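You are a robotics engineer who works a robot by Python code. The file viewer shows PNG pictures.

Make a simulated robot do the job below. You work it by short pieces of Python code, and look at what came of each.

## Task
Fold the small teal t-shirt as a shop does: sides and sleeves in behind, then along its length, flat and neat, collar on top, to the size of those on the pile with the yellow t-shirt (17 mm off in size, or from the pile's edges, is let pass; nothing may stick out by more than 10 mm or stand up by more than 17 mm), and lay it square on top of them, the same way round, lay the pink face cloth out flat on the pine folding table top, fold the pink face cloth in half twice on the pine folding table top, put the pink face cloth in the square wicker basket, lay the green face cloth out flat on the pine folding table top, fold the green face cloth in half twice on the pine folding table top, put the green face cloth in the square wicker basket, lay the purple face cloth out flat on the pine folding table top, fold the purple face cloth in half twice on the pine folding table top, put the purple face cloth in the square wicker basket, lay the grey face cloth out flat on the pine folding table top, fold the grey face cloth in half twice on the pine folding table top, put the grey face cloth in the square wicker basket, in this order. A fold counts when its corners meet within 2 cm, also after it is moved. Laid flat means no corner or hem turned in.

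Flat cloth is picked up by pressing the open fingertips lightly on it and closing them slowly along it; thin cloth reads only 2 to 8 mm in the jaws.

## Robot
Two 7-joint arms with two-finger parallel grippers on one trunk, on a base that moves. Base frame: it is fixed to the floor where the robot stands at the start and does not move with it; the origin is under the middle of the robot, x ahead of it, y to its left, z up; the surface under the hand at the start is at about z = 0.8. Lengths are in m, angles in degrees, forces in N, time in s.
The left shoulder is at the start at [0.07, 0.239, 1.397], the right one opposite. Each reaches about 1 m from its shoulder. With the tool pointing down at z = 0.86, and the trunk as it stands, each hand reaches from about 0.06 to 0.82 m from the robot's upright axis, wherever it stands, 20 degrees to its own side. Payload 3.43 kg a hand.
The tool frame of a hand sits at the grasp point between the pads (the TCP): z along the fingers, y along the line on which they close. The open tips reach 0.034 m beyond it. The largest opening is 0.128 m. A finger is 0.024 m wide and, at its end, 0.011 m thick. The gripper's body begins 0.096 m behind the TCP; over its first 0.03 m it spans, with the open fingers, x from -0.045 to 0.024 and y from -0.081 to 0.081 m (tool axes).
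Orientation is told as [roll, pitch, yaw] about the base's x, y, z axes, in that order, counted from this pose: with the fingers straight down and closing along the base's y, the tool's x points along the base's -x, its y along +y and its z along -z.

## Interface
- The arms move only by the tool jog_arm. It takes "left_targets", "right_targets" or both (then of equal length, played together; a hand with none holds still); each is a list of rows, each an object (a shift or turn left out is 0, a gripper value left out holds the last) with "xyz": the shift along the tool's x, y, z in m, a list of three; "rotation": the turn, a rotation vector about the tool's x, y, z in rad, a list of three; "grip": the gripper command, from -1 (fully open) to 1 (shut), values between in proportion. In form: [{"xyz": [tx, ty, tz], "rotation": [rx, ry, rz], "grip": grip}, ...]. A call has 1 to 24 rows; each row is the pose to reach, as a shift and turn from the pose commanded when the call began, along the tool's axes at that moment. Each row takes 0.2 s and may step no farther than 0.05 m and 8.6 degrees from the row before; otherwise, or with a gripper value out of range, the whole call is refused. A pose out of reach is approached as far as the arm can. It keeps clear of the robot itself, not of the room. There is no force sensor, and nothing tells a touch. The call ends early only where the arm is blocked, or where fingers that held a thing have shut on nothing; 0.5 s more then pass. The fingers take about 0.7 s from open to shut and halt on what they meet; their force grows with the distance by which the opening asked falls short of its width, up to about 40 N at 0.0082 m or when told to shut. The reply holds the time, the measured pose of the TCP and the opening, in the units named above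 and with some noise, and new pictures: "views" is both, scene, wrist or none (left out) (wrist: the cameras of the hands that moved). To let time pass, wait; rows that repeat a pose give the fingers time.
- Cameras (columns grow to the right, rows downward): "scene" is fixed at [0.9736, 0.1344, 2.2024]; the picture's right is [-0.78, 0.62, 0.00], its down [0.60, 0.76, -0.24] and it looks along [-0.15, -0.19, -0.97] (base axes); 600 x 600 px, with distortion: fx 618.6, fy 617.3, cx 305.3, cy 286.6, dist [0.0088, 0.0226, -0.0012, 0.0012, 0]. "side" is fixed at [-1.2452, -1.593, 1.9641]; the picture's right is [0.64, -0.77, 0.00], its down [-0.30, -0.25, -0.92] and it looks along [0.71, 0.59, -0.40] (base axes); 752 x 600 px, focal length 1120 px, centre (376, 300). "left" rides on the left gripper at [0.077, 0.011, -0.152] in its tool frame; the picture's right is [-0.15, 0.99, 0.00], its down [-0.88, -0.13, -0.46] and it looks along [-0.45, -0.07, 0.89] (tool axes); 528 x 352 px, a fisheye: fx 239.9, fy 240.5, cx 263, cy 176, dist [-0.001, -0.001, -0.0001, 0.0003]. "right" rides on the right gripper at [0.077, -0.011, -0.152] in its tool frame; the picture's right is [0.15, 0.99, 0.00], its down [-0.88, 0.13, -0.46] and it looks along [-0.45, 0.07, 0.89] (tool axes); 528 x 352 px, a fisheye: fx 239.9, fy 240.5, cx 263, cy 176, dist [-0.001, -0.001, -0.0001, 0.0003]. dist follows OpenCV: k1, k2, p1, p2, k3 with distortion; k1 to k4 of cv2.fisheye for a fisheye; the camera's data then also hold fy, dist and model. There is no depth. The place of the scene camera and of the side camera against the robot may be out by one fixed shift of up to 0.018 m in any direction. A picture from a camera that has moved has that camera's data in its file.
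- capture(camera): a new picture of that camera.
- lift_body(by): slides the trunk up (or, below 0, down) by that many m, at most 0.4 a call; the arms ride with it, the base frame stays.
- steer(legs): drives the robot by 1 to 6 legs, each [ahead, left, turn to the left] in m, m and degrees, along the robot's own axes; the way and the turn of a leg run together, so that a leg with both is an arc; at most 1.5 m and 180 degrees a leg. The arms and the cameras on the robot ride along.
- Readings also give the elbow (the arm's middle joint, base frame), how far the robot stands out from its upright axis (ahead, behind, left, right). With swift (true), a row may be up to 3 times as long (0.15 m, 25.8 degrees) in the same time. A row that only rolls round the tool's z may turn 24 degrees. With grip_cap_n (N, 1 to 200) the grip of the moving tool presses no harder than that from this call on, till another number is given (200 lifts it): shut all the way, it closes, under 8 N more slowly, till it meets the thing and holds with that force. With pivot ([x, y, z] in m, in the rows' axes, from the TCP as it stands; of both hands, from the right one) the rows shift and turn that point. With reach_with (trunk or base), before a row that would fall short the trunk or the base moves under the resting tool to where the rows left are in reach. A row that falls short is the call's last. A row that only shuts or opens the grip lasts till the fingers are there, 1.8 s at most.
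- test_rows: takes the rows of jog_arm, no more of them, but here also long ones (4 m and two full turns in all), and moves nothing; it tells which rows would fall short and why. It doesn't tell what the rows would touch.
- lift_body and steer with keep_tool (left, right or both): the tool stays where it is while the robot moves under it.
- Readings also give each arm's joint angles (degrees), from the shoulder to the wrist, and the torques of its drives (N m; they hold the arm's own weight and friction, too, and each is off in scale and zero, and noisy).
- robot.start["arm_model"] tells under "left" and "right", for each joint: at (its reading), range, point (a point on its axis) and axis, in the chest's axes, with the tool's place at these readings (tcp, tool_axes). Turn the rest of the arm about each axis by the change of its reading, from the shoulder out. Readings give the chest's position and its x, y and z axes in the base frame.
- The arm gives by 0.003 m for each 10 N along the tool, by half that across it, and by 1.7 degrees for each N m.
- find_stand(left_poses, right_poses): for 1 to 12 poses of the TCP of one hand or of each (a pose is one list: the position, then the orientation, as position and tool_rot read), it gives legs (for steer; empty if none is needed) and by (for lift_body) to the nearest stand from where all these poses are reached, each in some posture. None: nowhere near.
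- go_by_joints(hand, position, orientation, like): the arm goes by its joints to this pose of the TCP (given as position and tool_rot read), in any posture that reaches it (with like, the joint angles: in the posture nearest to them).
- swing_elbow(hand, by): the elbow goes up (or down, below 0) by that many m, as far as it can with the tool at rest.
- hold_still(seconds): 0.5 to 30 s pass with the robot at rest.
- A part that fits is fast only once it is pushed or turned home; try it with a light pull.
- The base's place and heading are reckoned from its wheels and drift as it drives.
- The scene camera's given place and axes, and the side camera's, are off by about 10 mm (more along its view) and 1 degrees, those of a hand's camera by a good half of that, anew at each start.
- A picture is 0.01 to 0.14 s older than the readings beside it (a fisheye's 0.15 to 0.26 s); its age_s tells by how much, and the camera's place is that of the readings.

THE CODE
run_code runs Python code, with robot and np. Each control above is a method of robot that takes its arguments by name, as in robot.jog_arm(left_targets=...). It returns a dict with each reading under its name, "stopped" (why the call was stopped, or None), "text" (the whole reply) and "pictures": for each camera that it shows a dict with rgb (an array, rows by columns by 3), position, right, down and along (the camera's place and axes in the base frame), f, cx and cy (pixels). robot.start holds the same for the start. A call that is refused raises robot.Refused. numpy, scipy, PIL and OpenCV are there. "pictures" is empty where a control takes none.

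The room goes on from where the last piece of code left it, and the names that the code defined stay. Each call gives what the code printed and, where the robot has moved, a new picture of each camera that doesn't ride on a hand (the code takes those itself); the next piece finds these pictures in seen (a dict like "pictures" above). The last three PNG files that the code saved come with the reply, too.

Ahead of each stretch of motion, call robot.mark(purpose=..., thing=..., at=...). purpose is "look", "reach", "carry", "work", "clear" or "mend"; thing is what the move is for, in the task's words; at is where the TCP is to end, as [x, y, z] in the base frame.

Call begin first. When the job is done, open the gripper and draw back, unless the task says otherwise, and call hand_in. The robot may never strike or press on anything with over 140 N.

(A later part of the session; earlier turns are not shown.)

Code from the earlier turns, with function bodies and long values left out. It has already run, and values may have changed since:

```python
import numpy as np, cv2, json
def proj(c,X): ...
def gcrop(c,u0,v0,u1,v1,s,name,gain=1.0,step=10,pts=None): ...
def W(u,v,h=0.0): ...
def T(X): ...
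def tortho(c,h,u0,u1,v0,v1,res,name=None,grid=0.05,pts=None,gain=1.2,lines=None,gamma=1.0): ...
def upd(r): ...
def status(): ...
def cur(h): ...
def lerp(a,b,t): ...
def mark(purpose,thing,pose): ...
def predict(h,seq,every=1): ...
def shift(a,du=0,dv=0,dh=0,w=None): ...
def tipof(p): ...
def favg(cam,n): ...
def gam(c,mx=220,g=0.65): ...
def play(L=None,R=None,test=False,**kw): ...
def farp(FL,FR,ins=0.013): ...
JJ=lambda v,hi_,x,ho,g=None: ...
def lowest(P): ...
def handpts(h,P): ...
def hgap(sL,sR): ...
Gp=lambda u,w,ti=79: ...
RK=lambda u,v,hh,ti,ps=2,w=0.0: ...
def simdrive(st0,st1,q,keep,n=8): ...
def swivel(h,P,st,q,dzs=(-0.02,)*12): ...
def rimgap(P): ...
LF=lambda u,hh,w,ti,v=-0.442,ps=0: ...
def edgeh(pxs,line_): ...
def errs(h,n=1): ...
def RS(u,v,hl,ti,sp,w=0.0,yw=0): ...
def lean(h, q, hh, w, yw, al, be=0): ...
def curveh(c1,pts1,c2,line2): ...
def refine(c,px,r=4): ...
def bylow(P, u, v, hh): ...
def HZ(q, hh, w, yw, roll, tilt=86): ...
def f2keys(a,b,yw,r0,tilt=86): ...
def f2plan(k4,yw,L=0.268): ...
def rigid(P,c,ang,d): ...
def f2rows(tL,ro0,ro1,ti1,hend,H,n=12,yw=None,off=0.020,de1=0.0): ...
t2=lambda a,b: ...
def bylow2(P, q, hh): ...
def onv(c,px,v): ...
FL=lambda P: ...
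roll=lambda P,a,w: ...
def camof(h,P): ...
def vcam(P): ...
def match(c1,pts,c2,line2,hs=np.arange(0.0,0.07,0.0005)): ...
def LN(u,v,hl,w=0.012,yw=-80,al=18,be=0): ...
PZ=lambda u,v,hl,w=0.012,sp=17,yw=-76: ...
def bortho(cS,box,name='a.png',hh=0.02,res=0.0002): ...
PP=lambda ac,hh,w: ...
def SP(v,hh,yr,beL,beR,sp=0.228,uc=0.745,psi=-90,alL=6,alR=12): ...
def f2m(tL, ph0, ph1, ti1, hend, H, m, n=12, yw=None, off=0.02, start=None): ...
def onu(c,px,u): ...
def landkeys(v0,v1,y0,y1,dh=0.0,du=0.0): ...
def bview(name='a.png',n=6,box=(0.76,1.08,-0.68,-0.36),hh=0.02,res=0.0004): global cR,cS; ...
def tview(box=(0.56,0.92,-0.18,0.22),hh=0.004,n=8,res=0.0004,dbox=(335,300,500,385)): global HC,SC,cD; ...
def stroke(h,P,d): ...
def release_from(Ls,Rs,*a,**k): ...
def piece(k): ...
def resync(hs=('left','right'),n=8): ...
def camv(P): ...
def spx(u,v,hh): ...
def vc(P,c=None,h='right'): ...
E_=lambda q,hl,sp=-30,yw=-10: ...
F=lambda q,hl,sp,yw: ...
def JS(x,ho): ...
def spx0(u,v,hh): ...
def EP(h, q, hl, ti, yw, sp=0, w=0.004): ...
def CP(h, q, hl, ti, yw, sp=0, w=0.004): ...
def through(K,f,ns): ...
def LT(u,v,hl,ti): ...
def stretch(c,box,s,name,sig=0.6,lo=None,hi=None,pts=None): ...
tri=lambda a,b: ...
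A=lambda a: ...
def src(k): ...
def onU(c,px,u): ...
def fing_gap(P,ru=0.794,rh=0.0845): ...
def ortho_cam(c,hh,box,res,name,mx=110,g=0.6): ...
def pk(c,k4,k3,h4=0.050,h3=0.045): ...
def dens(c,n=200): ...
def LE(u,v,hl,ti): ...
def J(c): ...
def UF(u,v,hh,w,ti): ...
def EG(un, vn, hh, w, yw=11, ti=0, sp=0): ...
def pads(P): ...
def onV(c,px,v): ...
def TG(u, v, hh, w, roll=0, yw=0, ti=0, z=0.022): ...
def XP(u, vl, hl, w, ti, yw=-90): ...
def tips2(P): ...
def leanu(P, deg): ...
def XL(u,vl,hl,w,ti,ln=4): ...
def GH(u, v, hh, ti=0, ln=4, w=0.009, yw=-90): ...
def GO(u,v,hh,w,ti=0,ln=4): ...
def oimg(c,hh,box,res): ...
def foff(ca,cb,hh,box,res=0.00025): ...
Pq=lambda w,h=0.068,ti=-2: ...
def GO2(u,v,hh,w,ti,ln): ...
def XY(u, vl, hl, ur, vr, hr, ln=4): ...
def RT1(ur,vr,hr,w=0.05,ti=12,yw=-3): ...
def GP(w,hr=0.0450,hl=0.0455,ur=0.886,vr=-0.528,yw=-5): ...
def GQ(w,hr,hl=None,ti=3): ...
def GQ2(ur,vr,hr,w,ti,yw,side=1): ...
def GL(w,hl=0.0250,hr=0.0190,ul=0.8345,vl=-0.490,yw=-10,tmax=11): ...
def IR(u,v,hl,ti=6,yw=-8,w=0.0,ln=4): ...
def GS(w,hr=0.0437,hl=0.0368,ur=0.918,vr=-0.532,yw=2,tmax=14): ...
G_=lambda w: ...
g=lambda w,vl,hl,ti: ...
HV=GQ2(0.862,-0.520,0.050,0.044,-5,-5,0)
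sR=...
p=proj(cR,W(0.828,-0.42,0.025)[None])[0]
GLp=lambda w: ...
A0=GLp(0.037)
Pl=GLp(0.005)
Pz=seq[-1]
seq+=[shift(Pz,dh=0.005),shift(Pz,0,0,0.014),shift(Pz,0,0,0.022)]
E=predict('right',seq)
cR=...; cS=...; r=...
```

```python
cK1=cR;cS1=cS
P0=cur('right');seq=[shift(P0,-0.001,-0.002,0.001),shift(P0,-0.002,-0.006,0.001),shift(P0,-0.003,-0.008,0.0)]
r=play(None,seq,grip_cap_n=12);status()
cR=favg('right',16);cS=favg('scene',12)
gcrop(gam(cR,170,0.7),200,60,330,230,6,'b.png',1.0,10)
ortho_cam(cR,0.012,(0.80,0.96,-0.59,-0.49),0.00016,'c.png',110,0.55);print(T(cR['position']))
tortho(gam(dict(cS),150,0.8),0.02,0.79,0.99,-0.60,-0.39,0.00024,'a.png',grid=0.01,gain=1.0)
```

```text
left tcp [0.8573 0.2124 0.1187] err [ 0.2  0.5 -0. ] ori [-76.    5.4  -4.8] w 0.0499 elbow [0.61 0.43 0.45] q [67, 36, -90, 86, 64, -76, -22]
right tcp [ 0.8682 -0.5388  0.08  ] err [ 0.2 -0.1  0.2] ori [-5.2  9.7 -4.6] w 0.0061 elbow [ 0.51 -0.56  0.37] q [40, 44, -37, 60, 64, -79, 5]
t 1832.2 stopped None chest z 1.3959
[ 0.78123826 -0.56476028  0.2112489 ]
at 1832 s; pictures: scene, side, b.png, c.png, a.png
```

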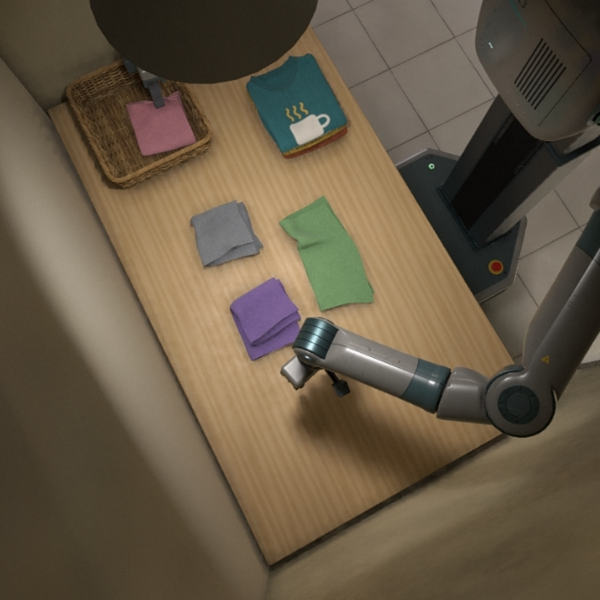

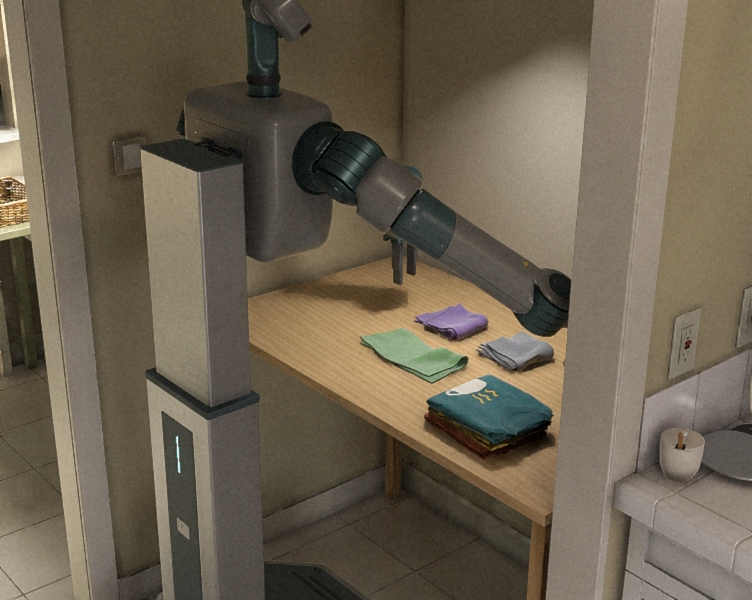

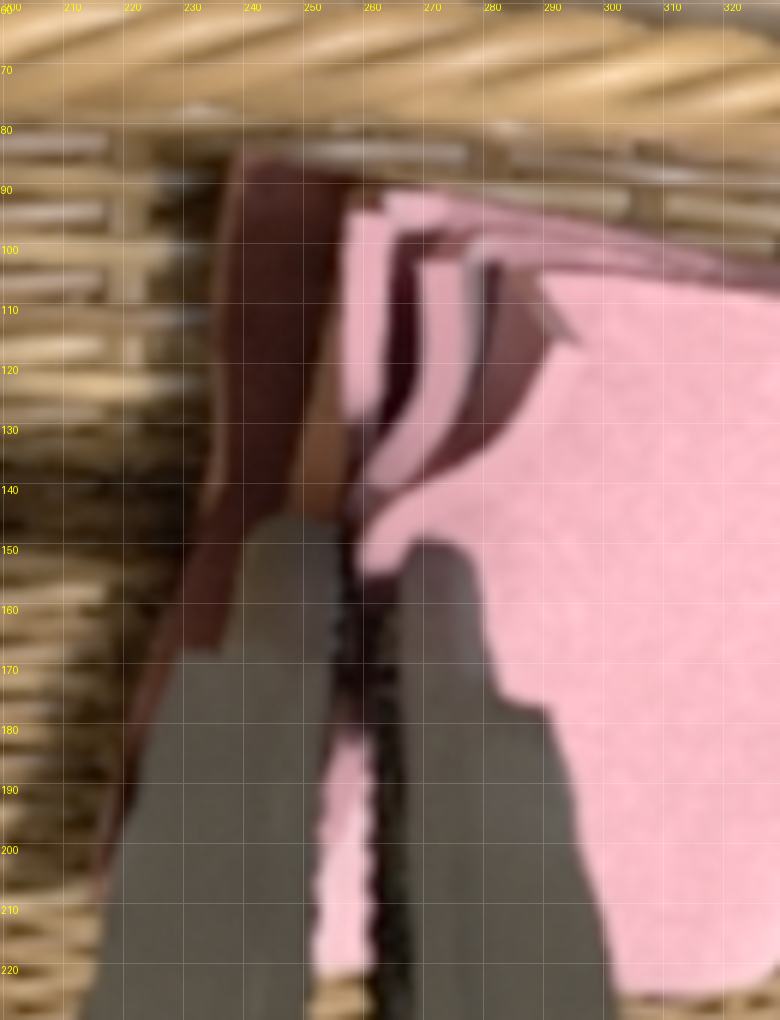

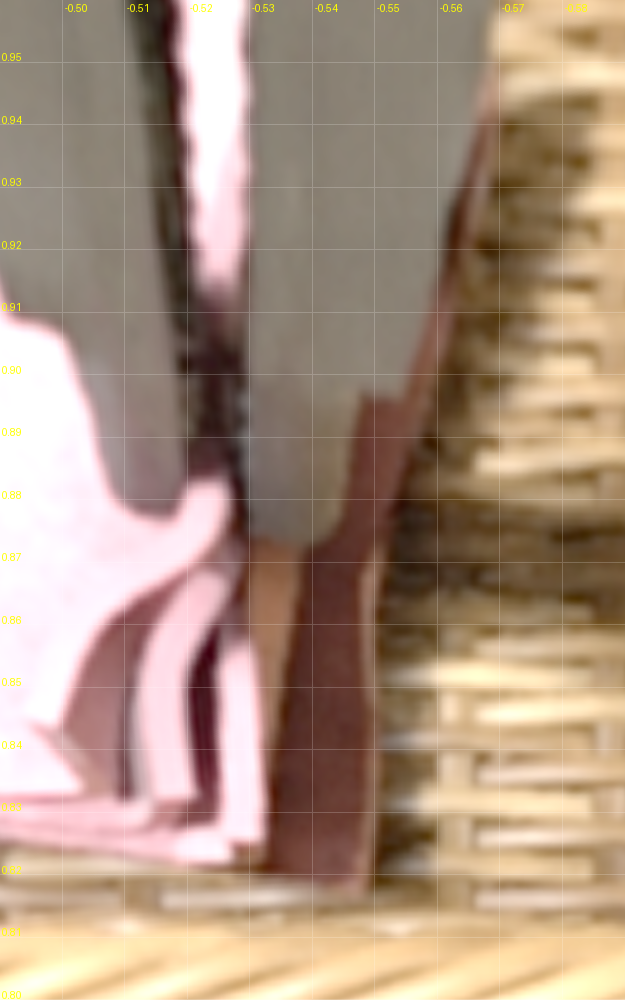

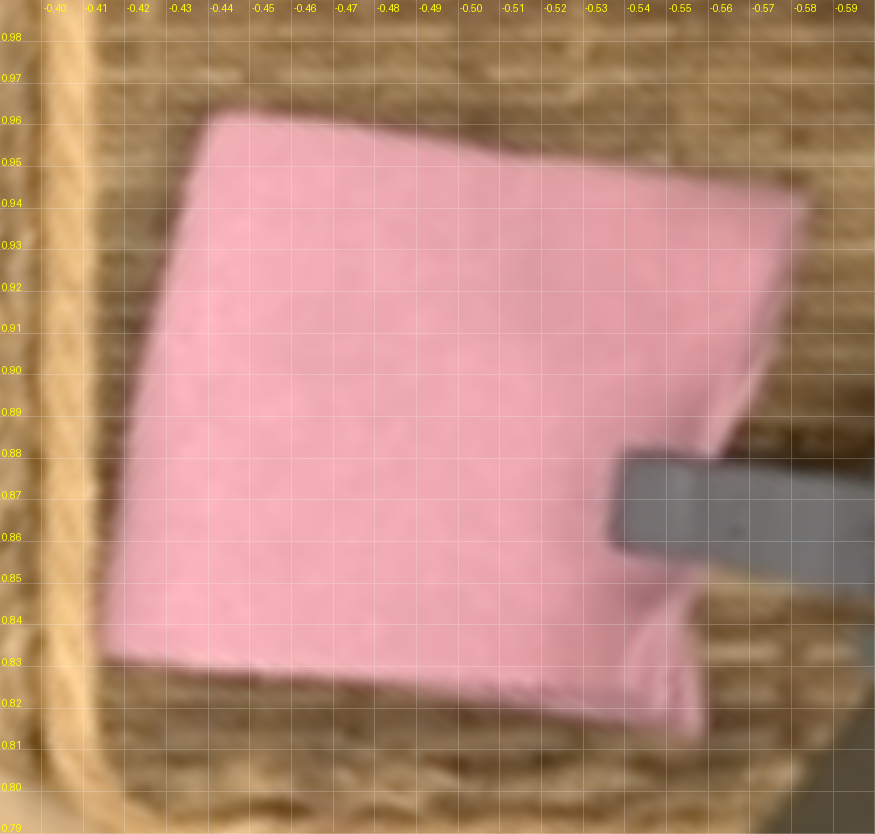

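```python
P0=cur('right');t=tips2(P0);print(t)
ul,vl=t[0][0],t[0][1]
GLq=lambda w,ti,hl=0.0262:GQ2(ul,vl,hl,w,ti,-5,0)
Pd=GLq(0.005,-7)
seq=[shift(P0,dh=-0.008),lerp(P0,(Pd[0],Pd[1],0.0),0.8),(Pd[0],Pd[1],0.0),GLq(0.013,-5),GLq(0.017,-4)]
for P in seq: print(tips2(P))
r=play(None,seq,grip_cap_n=12);status()
cR=favg('right',16)
gcrop(gam(cR,150,0.65),200,60,330,230,6,'b.png',1.0,10)
```

```text
[[0.8708, -0.533, 0.0464], [0.8708, -0.533, 0.0464]]
[[0.8708, -0.533, 0.0384], [0.8708, -0.533, 0.0384]]
[[0.8706, -0.535, 0.03], [0.8706, -0.535, 0.03]]
[[0.8706, -0.5355, 0.0259], [0.8706, -0.5355, 0.0259]]
[[0.8708, -0.533, 0.0262], [0.8697, -0.5459, 0.0251]]
[[0.8708, -0.533, 0.0262], [0.8694, -0.5499, 0.025]]
left tcp [0.8572 0.2125 0.1186] err [ 0.   0.7 -0.1] ori [-76.    5.4  -4.8] w 0.0499 elbow [0.61 0.43 0.45] q [67, 36, -90, 86, 64, -76, -22]
right tcp [ 0.867  -0.5432  0.06  ] err [-0.5  0.4  0.6] ori [-5.1  3.8 -4.5] w 0.0171 elbow [ 0.51 -0.56  0.36] q [40, 43, -40, 60, 59, -77, 9]
t 1833.9 stopped None chest z 1.3959
at 1834 s; pictures: scene, side, b.png
```

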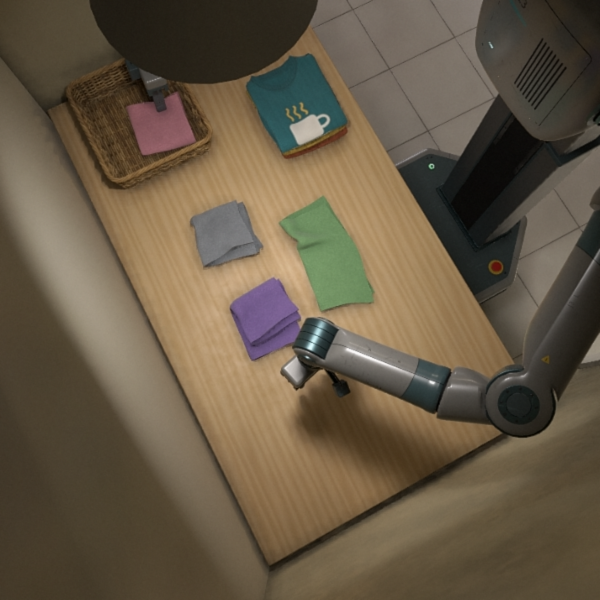

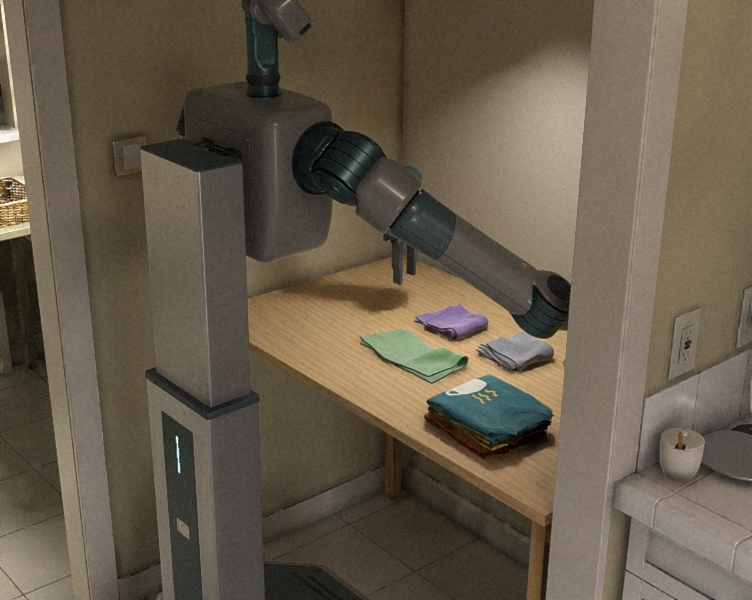

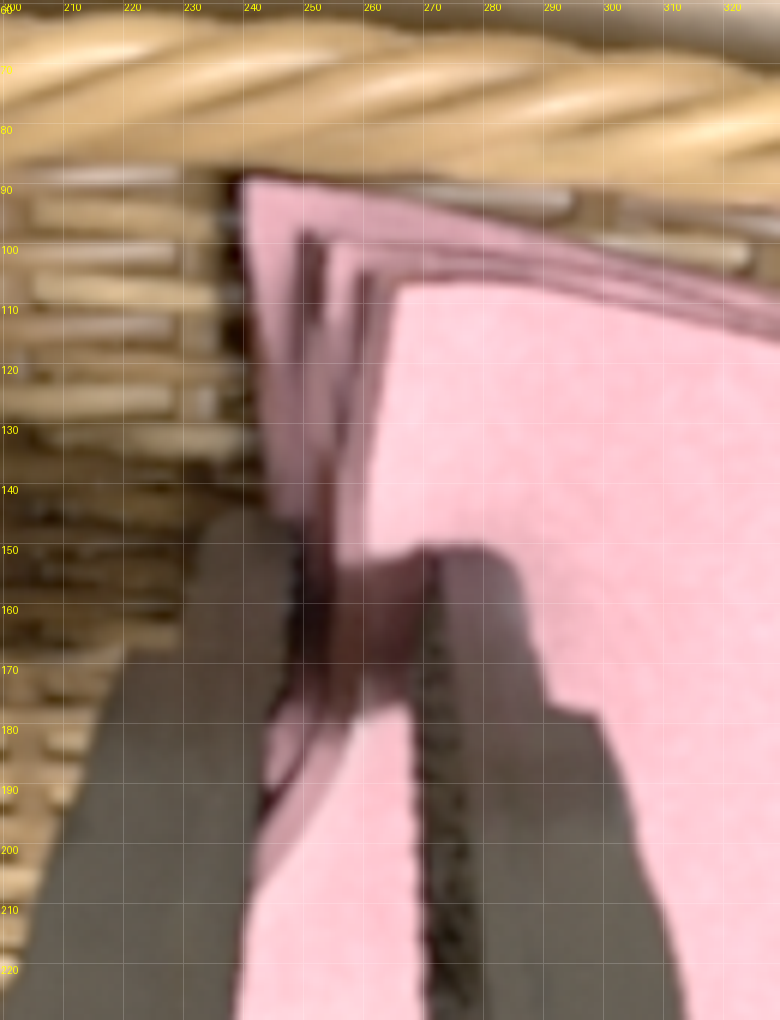

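```python
Pd=GLq(0.0045,-4)
seq=[(GLq(0.010,-4)[0],Pd[1],0.0),(Pd[0],Pd[1],0.0),(Pd[0],Pd[1],0.0)]
Pz=seq[-1];seq+=[shift(Pz,dh=0.005),shift(Pz,dh=0.012),shift(Pz,dh=0.016)]
r=play(None,seq,grip_cap_n=10);status()
cR=favg('right',16);cK2=cR
gcrop(gam(cR,150,0.65),200,60,330,230,6,'b.png',1.0,10)
ortho_cam(cR,0.016,(0.80,0.90,-0.59,-0.49),0.00014,'c.png',130,0.6);print(T(cR['position']))
```

```text
left tcp [0.8574 0.2125 0.1187] err [ 0.2  0.6 -0. ] ori [-76.    5.4  -4.8] w 0.0499 elbow [0.61 0.43 0.45] q [67, 36, -90, 86, 64, -76, -22]
right tcp [ 0.8683 -0.5378  0.0758] err [ 0.3 -0.4 -0.1] ori [-5.1  3.8 -4.3] w 0.0052 elbow [ 0.51 -0.56  0.37] q [41, 44, -41, 63, 60, -78, 11]
t 1835.7 stopped None chest z 1.3958
[ 0.78226766 -0.54955551  0.20973584]
at 1836 s; pictures: scene, side, b.png, c.png
```

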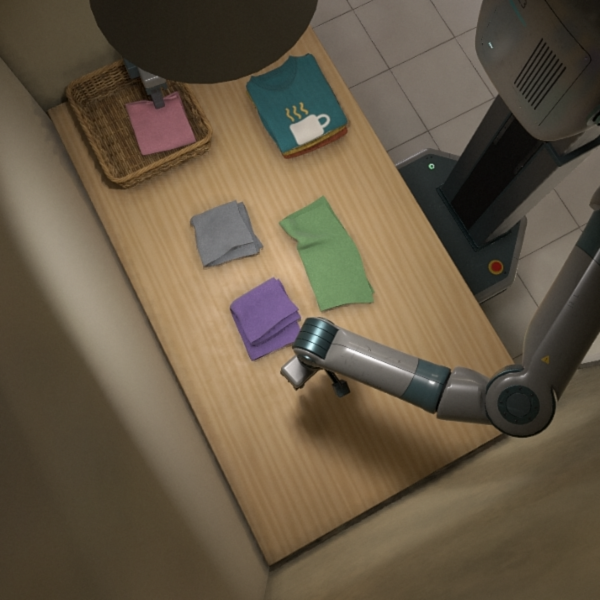

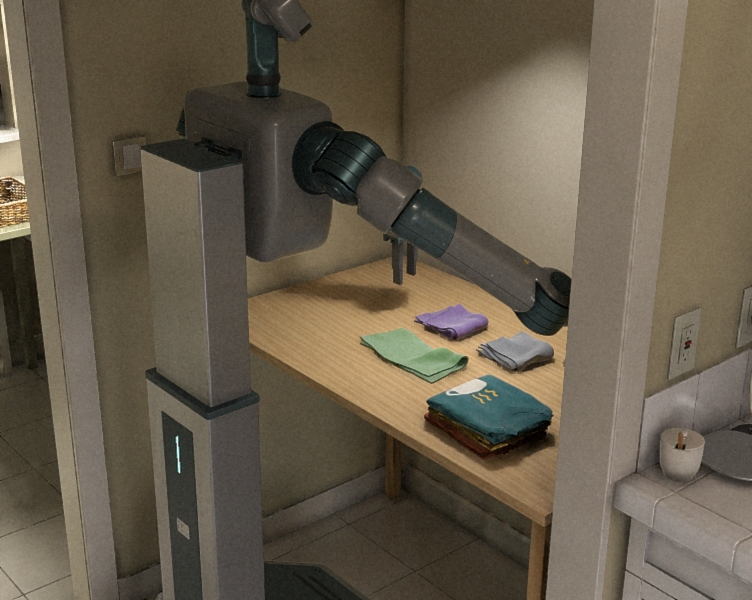

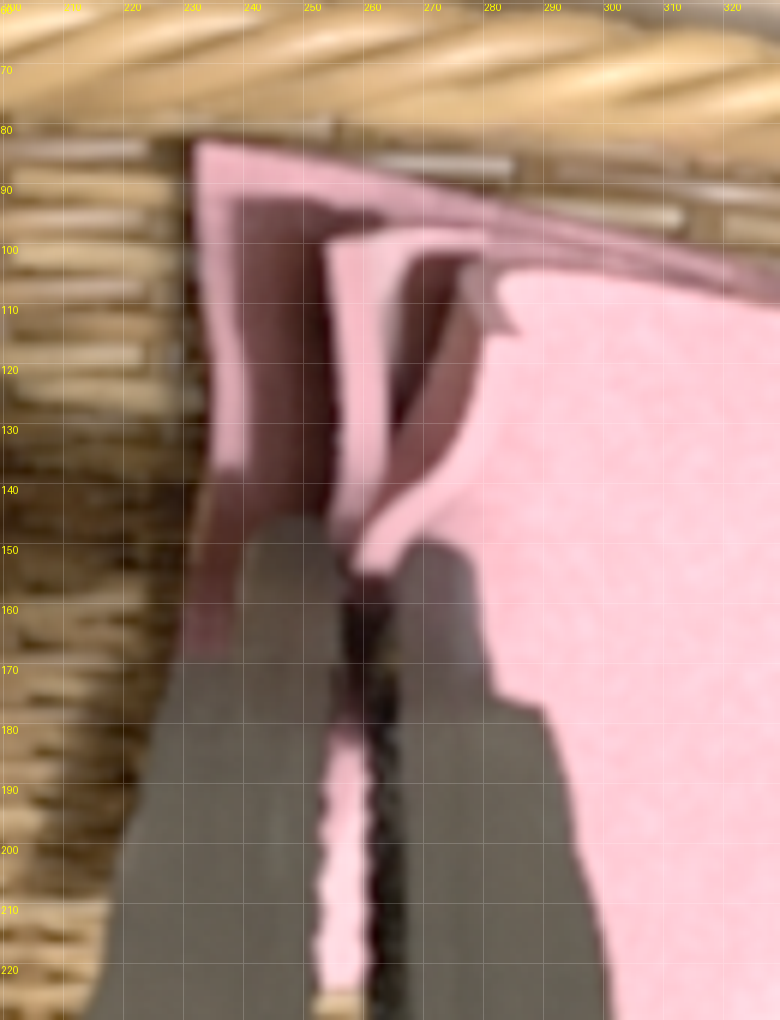

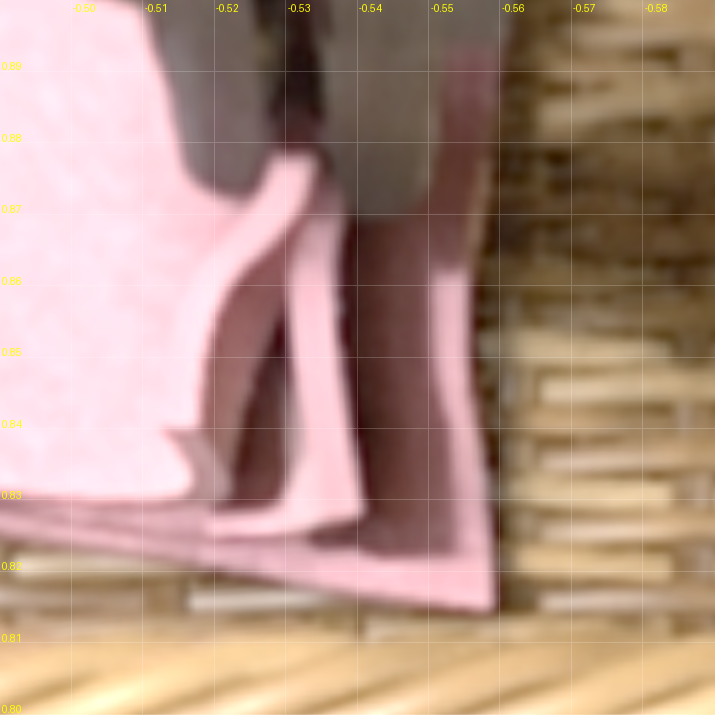

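```python
P0=cur('right');seq=[shift(P0,-0.001,-0.002,0.002),shift(P0,-0.003,-0.006,0.003),shift(P0,-0.005,-0.010,0.002)]
r=play(None,seq,grip_cap_n=10);status()
cR=favg('right',16);cK3=cR
ortho_cam(cR,0.016,(0.80,0.90,-0.59,-0.49),0.00014,'c.png',130,0.6);print(T(cR['position']))
cS=favg('scene',12);tortho(gam(dict(cS),150,0.8),0.02,0.79,0.99,-0.60,-0.39,0.00024,'a.png',grid=0.01,gain=1.0)
```

```text
left tcp [0.8572 0.2123 0.1187] err [ 0.1  0.5 -0. ] ori [-76.    5.4  -4.8] w 0.0499 elbow [0.61 0.43 0.45] q [67, 36, -90, 86, 64, -76, -22]
right tcp [ 0.8631 -0.5474  0.078 ] err [ 0.1 -0.   0.1] ori [-5.1  3.8 -4.3] w 0.0052 elbow [ 0.51 -0.57  0.37] q [40, 45, -41, 63, 60, -78, 10]
t 1836.7 stopped None chest z 1.3958
[ 0.77699516 -0.55931814  0.21193975]
at 1837 s; pictures: scene, side, c.png, a.png
```

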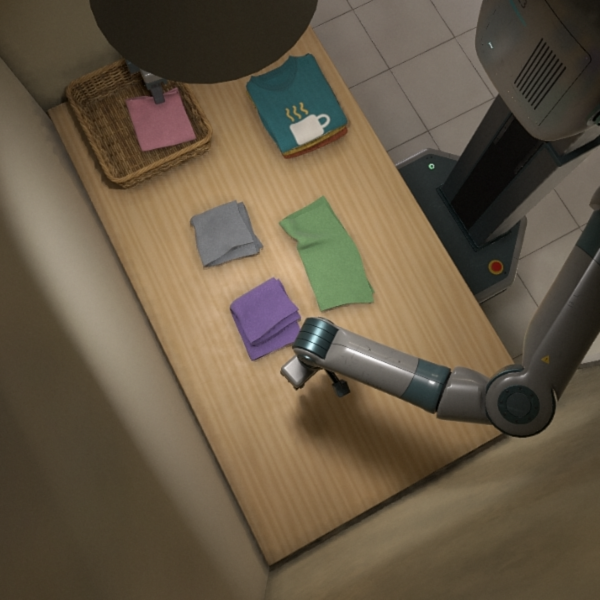

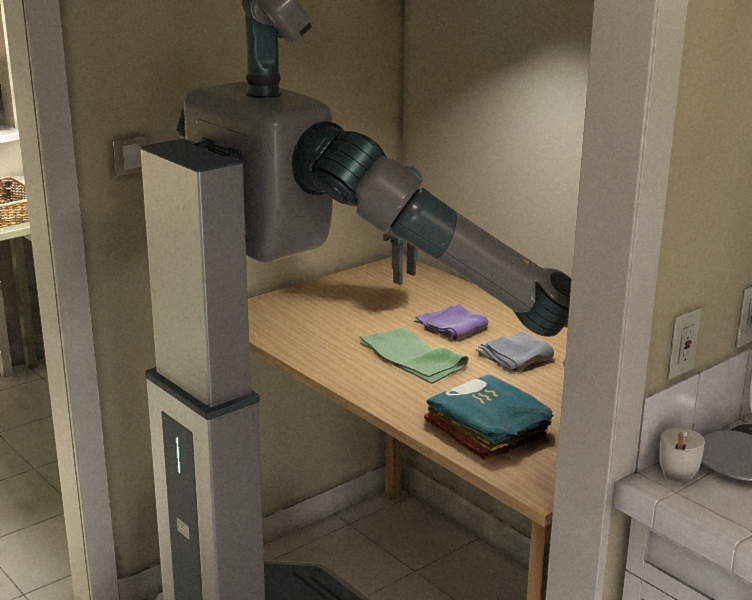

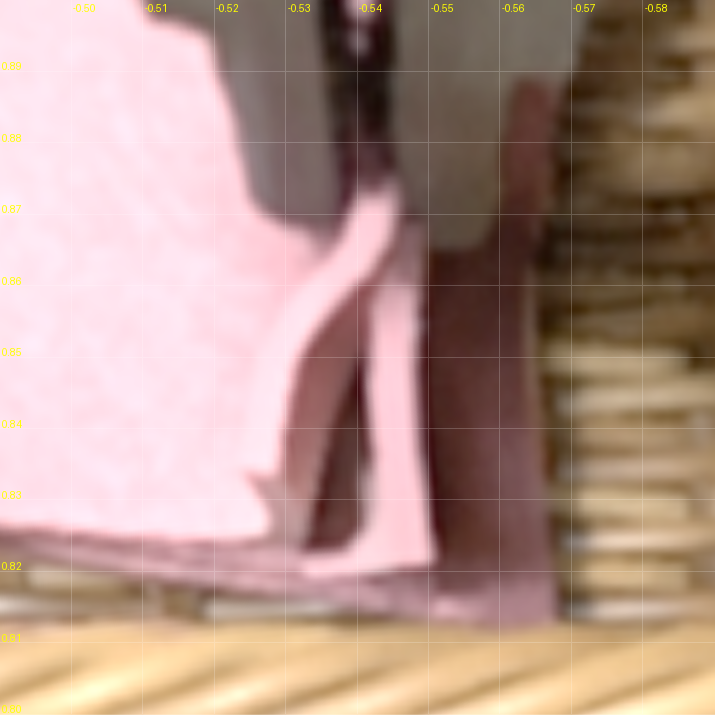

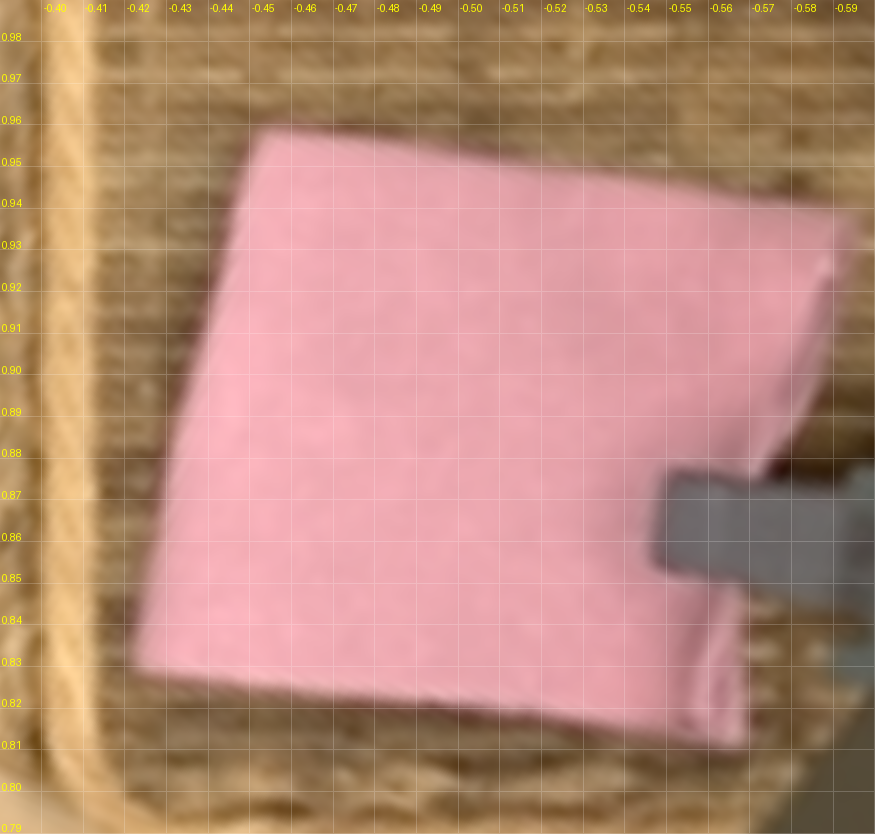

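```python
P0=cur('right');print(tipof(P0))
seq=[shift(P0,0,0.002,0.008),shift(P0,0,0.006,0.020),shift(P0,0,0.010,0.030),shift(P0,-0.001,0.008,0.033),shift(P0,-0.002,0.003,0.032),shift(P0,-0.003,-0.001,0.030)]
r=play(None,seq,grip_cap_n=10);status()
cR=favg('right',16);cK4=cR
ortho_cam(cR,0.016,(0.80,0.90,-0.59,-0.49),0.00014,'c.png',130,0.6);print(T(cR['position']))
cS=favg('scene',12);tortho(gam(dict(cS),150,0.8),0.02,0.79,0.99,-0.60,-0.39,0.00024,'a.png',grid=0.01,gain=1.0)
```

```text
[ 0.86560438 -0.54523598  0.04404305]
left tcp [0.8572 0.2121 0.1187] err [ 0.1  0.3 -0. ] ori [-76.    5.4  -4.8] w 0.0499 elbow [0.61 0.43 0.45] q [67, 36, -90, 86, 64, -76, -22]
right tcp [ 0.86   -0.5486  0.1079] err [-0.1 -0.2  0. ] ori [-5.1  3.8 -4.3] w 0.0055 elbow [ 0.5  -0.58  0.38] q [41, 47, -40, 68, 61, -82, 12]
t 1838.2 stopped None chest z 1.3958
[ 0.77382665 -0.56039618  0.24193438]
at 1838 s; pictures: scene, side, c.png, a.png
```

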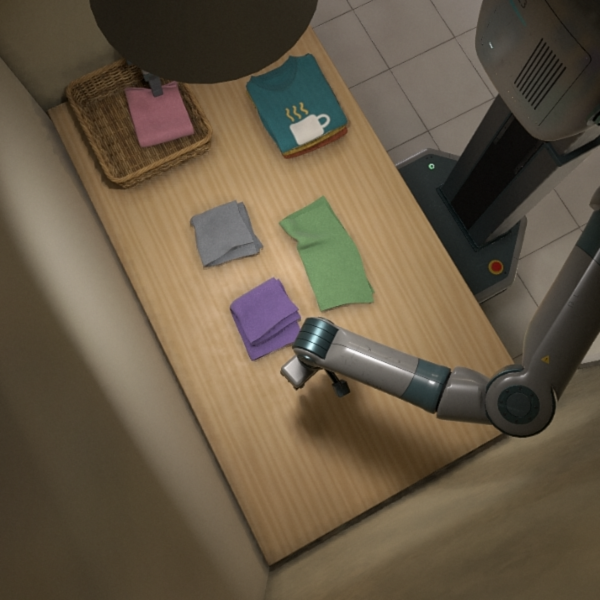

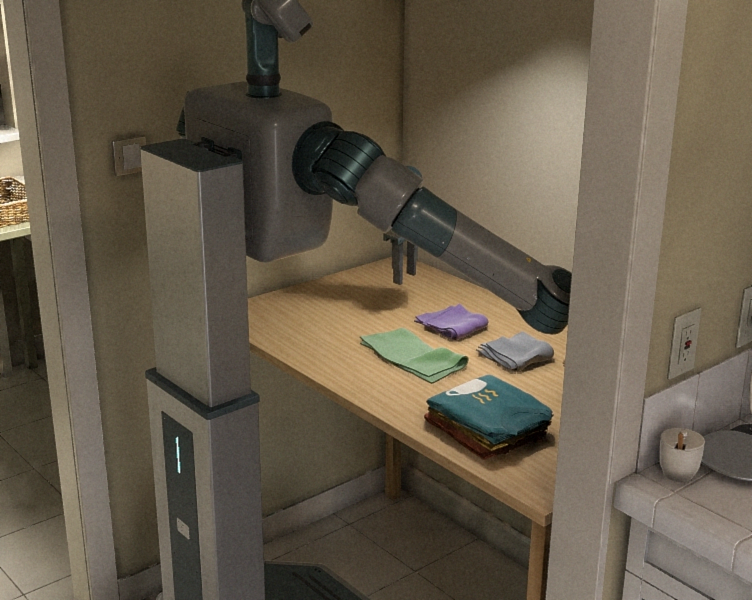

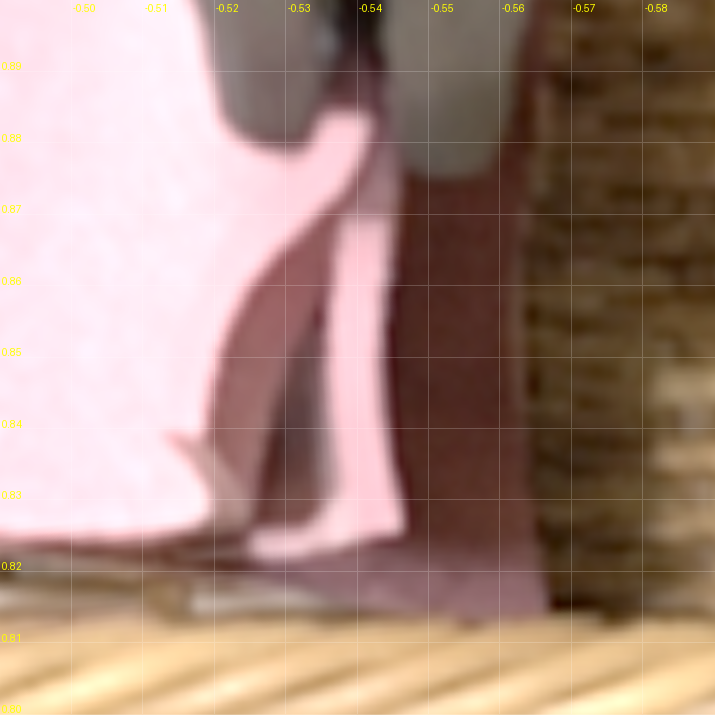

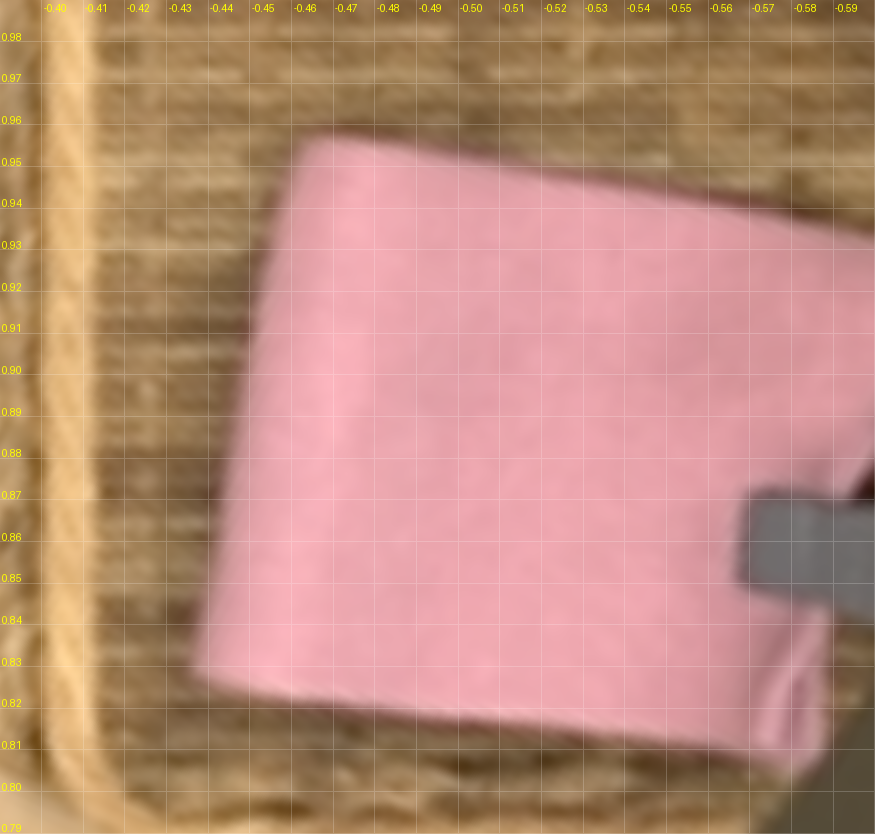

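```python
P0=cur('right');t0=tipof(P0);print(t0)
seq=[shift(P0,0.0005,-0.001,-0.007),shift(P0,0.001,-0.0025,-0.019),shift(P0,0.0015,-0.004,-0.032),shift(P0,0.002,-0.005,-0.042),shift(P0,0.002,-0.005,-0.0465)]
r=play(None,seq,grip_cap_n=10);status();print(tipof(cur('right')))
cR=favg('right',16);cK5=cR
ortho_cam(cR,0.016,(0.80,0.90,-0.59,-0.49),0.00014,'c.png',130,0.6);print(T(cR['position']))
cS=favg('scene',12);tortho(gam(dict(cS),150,0.8),0.02,0.79,0.99,-0.61,-0.40,0.00024,'a.png',grid=0.01,gain=1.0)
```

```text
[ 0.86260438 -0.54623598  0.07404305]
left tcp [0.8573 0.2123 0.1187] err [ 0.2  0.4 -0. ] ori [-76.    5.4  -4.8] w 0.0499 elbow [0.61 0.43 0.45] q [67, 36, -90, 86, 64, -76, -22]
right tcp [ 0.8621 -0.5536  0.0613] err [ 0.  -0.2 -0.1] ori [-5.1  3.8 -4.3] w 0.0052 elbow [ 0.51 -0.56  0.37] q [40, 44, -40, 60, 60, -77, 8]
t 1839.8 stopped None chest z 1.3958
[ 0.86460438 -0.55123598  0.02754305]
[ 0.77605453 -0.56547739  0.19523917]
at 1840 s; pictures: scene, side, c.png, a.png
```

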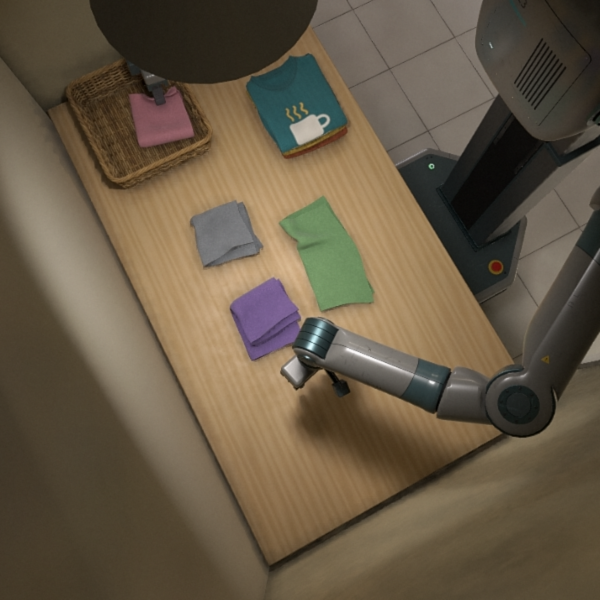

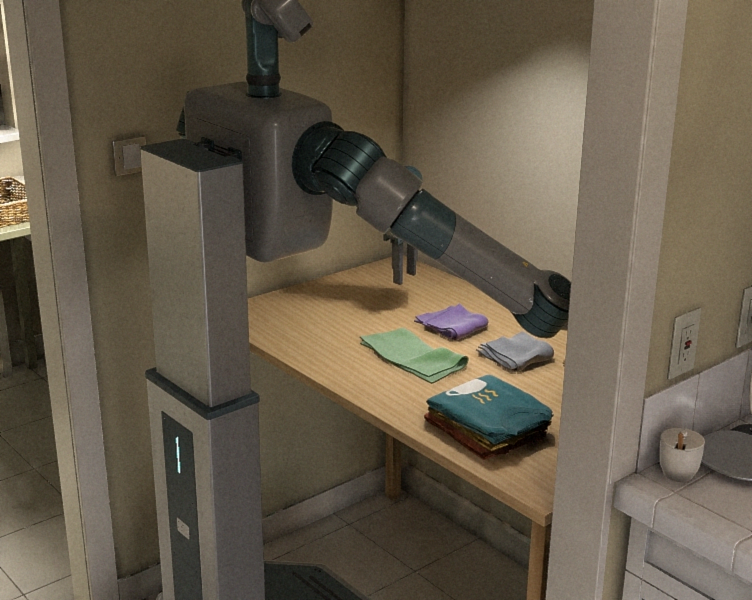

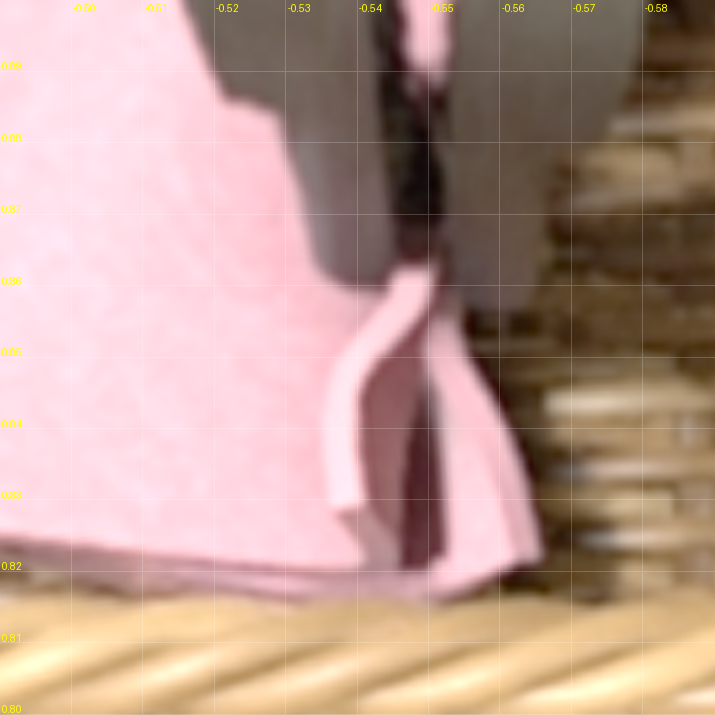

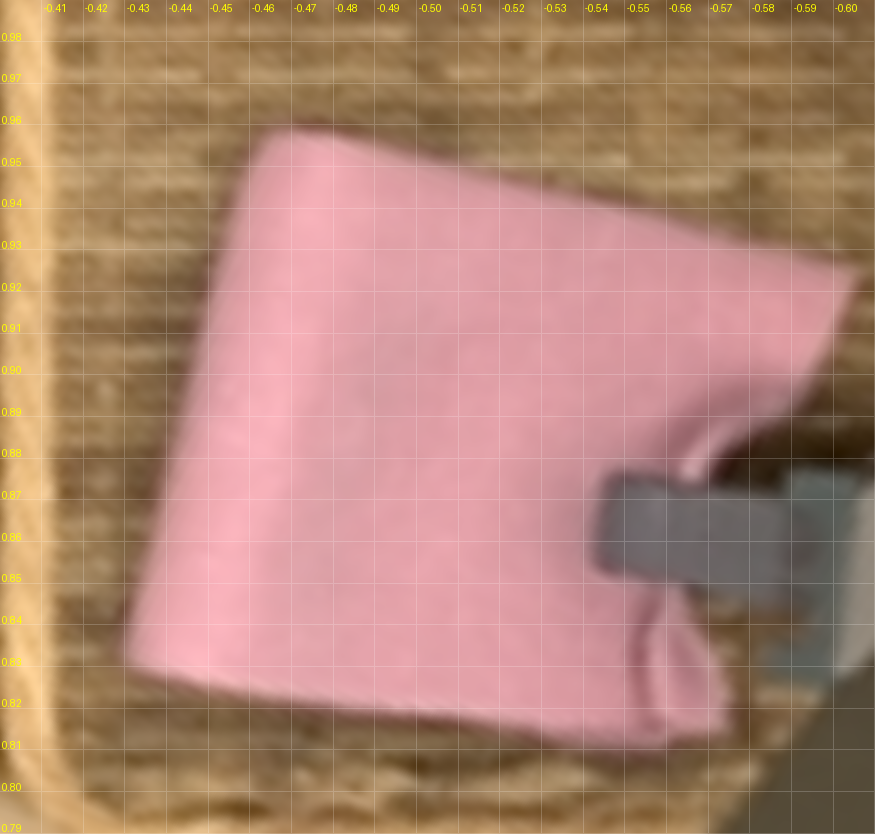

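```python
P0=cur('right')
seq=[shift(P0,0,0.0005,0.005),shift(P0,0.001,0.002,0.013),shift(P0,0.001,0.003,0.017)]
r=play(None,seq,grip_cap_n=10);status();print(tipof(cur('right')))
cR=favg('right',16);cK6=cR
ortho_cam(cR,0.016,(0.80,0.96,-0.61,-0.50),0.00016,'c.png',110,0.55);print(T(cR['position']))
cS=favg('scene',12);tortho(gam(dict(cS),150,0.8),0.02,0.79,0.99,-0.61,-0.40,0.00024,'a.png',grid=0.01,gain=1.0)
```

```text
left tcp [0.8572 0.2123 0.1187] err [ 0.1  0.5 -0. ] ori [-76.    5.4  -4.8] w 0.0499 elbow [0.61 0.43 0.45] q [67, 36, -90, 86, 64, -76, -22]
right tcp [ 0.8624 -0.5508  0.078 ] err [-0.7 -0.4 -0.4] ori [-5.1  3.7 -4.3] w 0.0055 elbow [ 0.51 -0.57  0.37] q [40, 45, -40, 63, 60, -79, 10]
t 1840.7 stopped None chest z 1.3958
[ 0.86560438 -0.54823598  0.04454305]
[ 0.77632104 -0.56239806  0.21193433]
at 1841 s; pictures: scene, side, c.png, a.png
```

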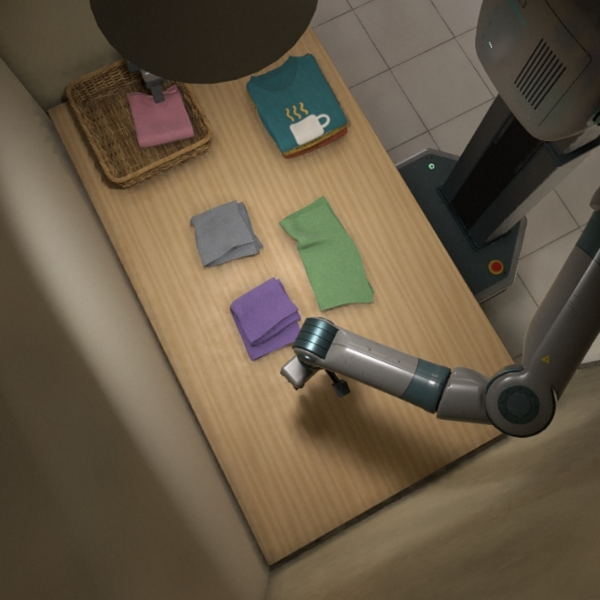

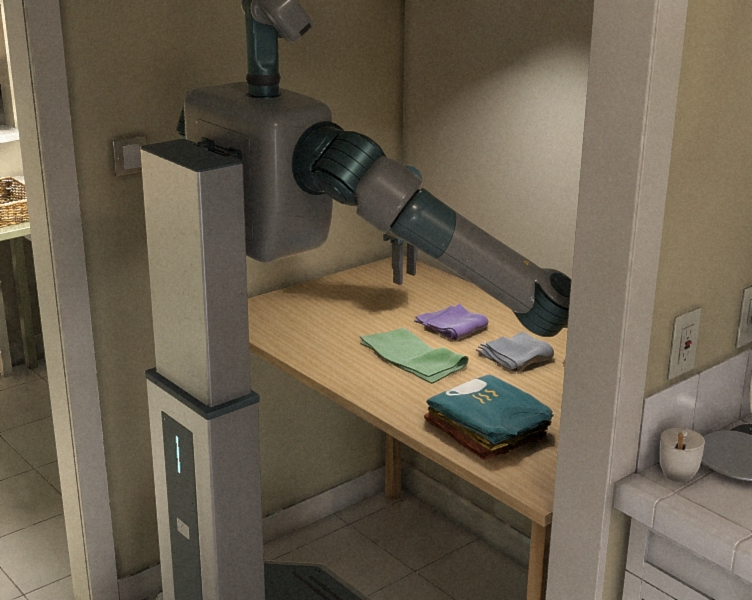

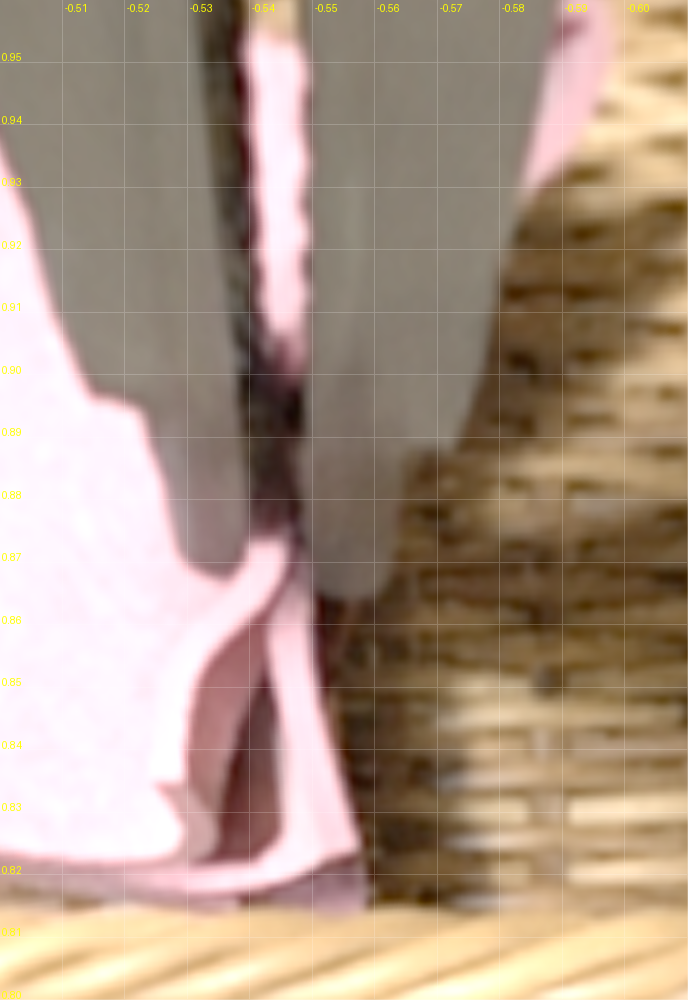

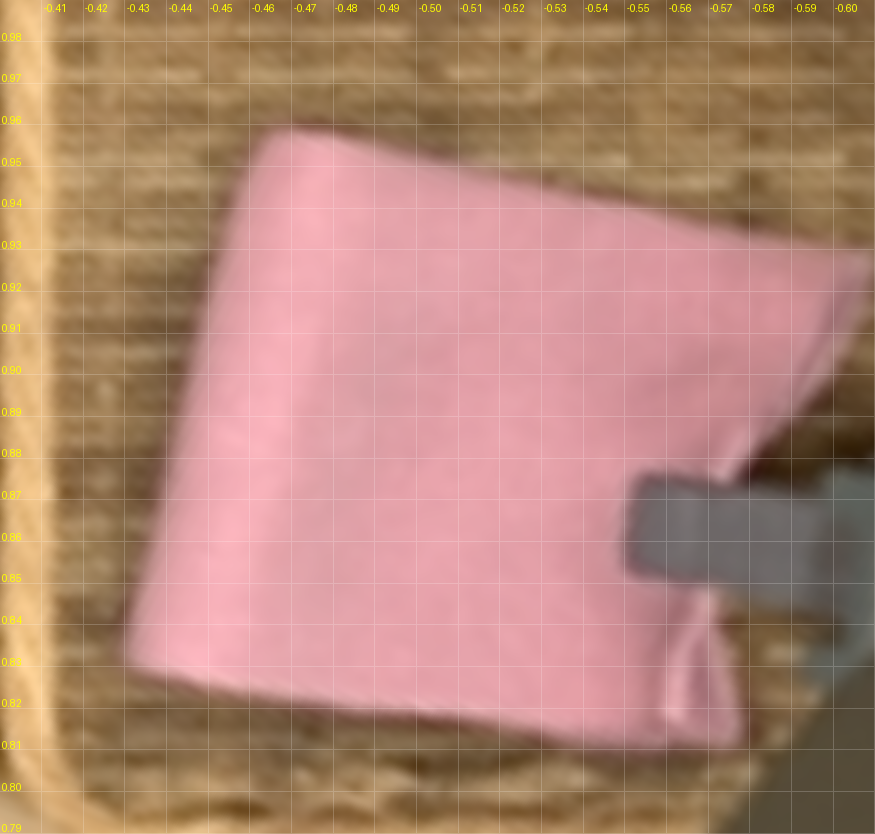

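```python
P0=cur('right')
seq=[shift(P0,0,0.002,0.007),shift(P0,0,0.007,0.019),shift(P0,0,0.014,0.028),shift(P0,0,0.019,0.030),shift(P0,0,0.0215,0.0295)]
r=play(None,seq,grip_cap_n=10);status();print(tipof(cur('right')))
cR=favg('right',16);cK7=cR
ortho_cam(cR,0.016,(0.80,0.96,-0.61,-0.50),0.00016,'c.png',110,0.55);print(T(cR['position']))
cS=favg('scene',12);tortho(gam(dict(cS),150,0.8),0.02,0.79,0.99,-0.61,-0.40,0.00024,'a.png',grid=0.01,gain=1.0)
```

```text
left tcp [0.8573 0.2124 0.1187] err [ 0.2  0.5 -0. ] ori [-76.    5.4  -4.8] w 0.0499 elbow [0.61 0.43 0.45] q [67, 36, -90, 86, 64, -76, -22]
right tcp [ 0.8624 -0.5295  0.1078] err [-0.7 -0.7 -0.1] ori [-5.1  3.7 -4.3] w 0.0055 elbow [ 0.51 -0.57  0.38] q [40, 46, -40, 70, 60, -82, 14]
t 1842.1 stopped None chest z 1.3958
[ 0.86560438 -0.52673598  0.07404305]
[ 0.77631216 -0.54117661  0.24173197]
at 1842 s; pictures: scene, side, c.png, a.png
```

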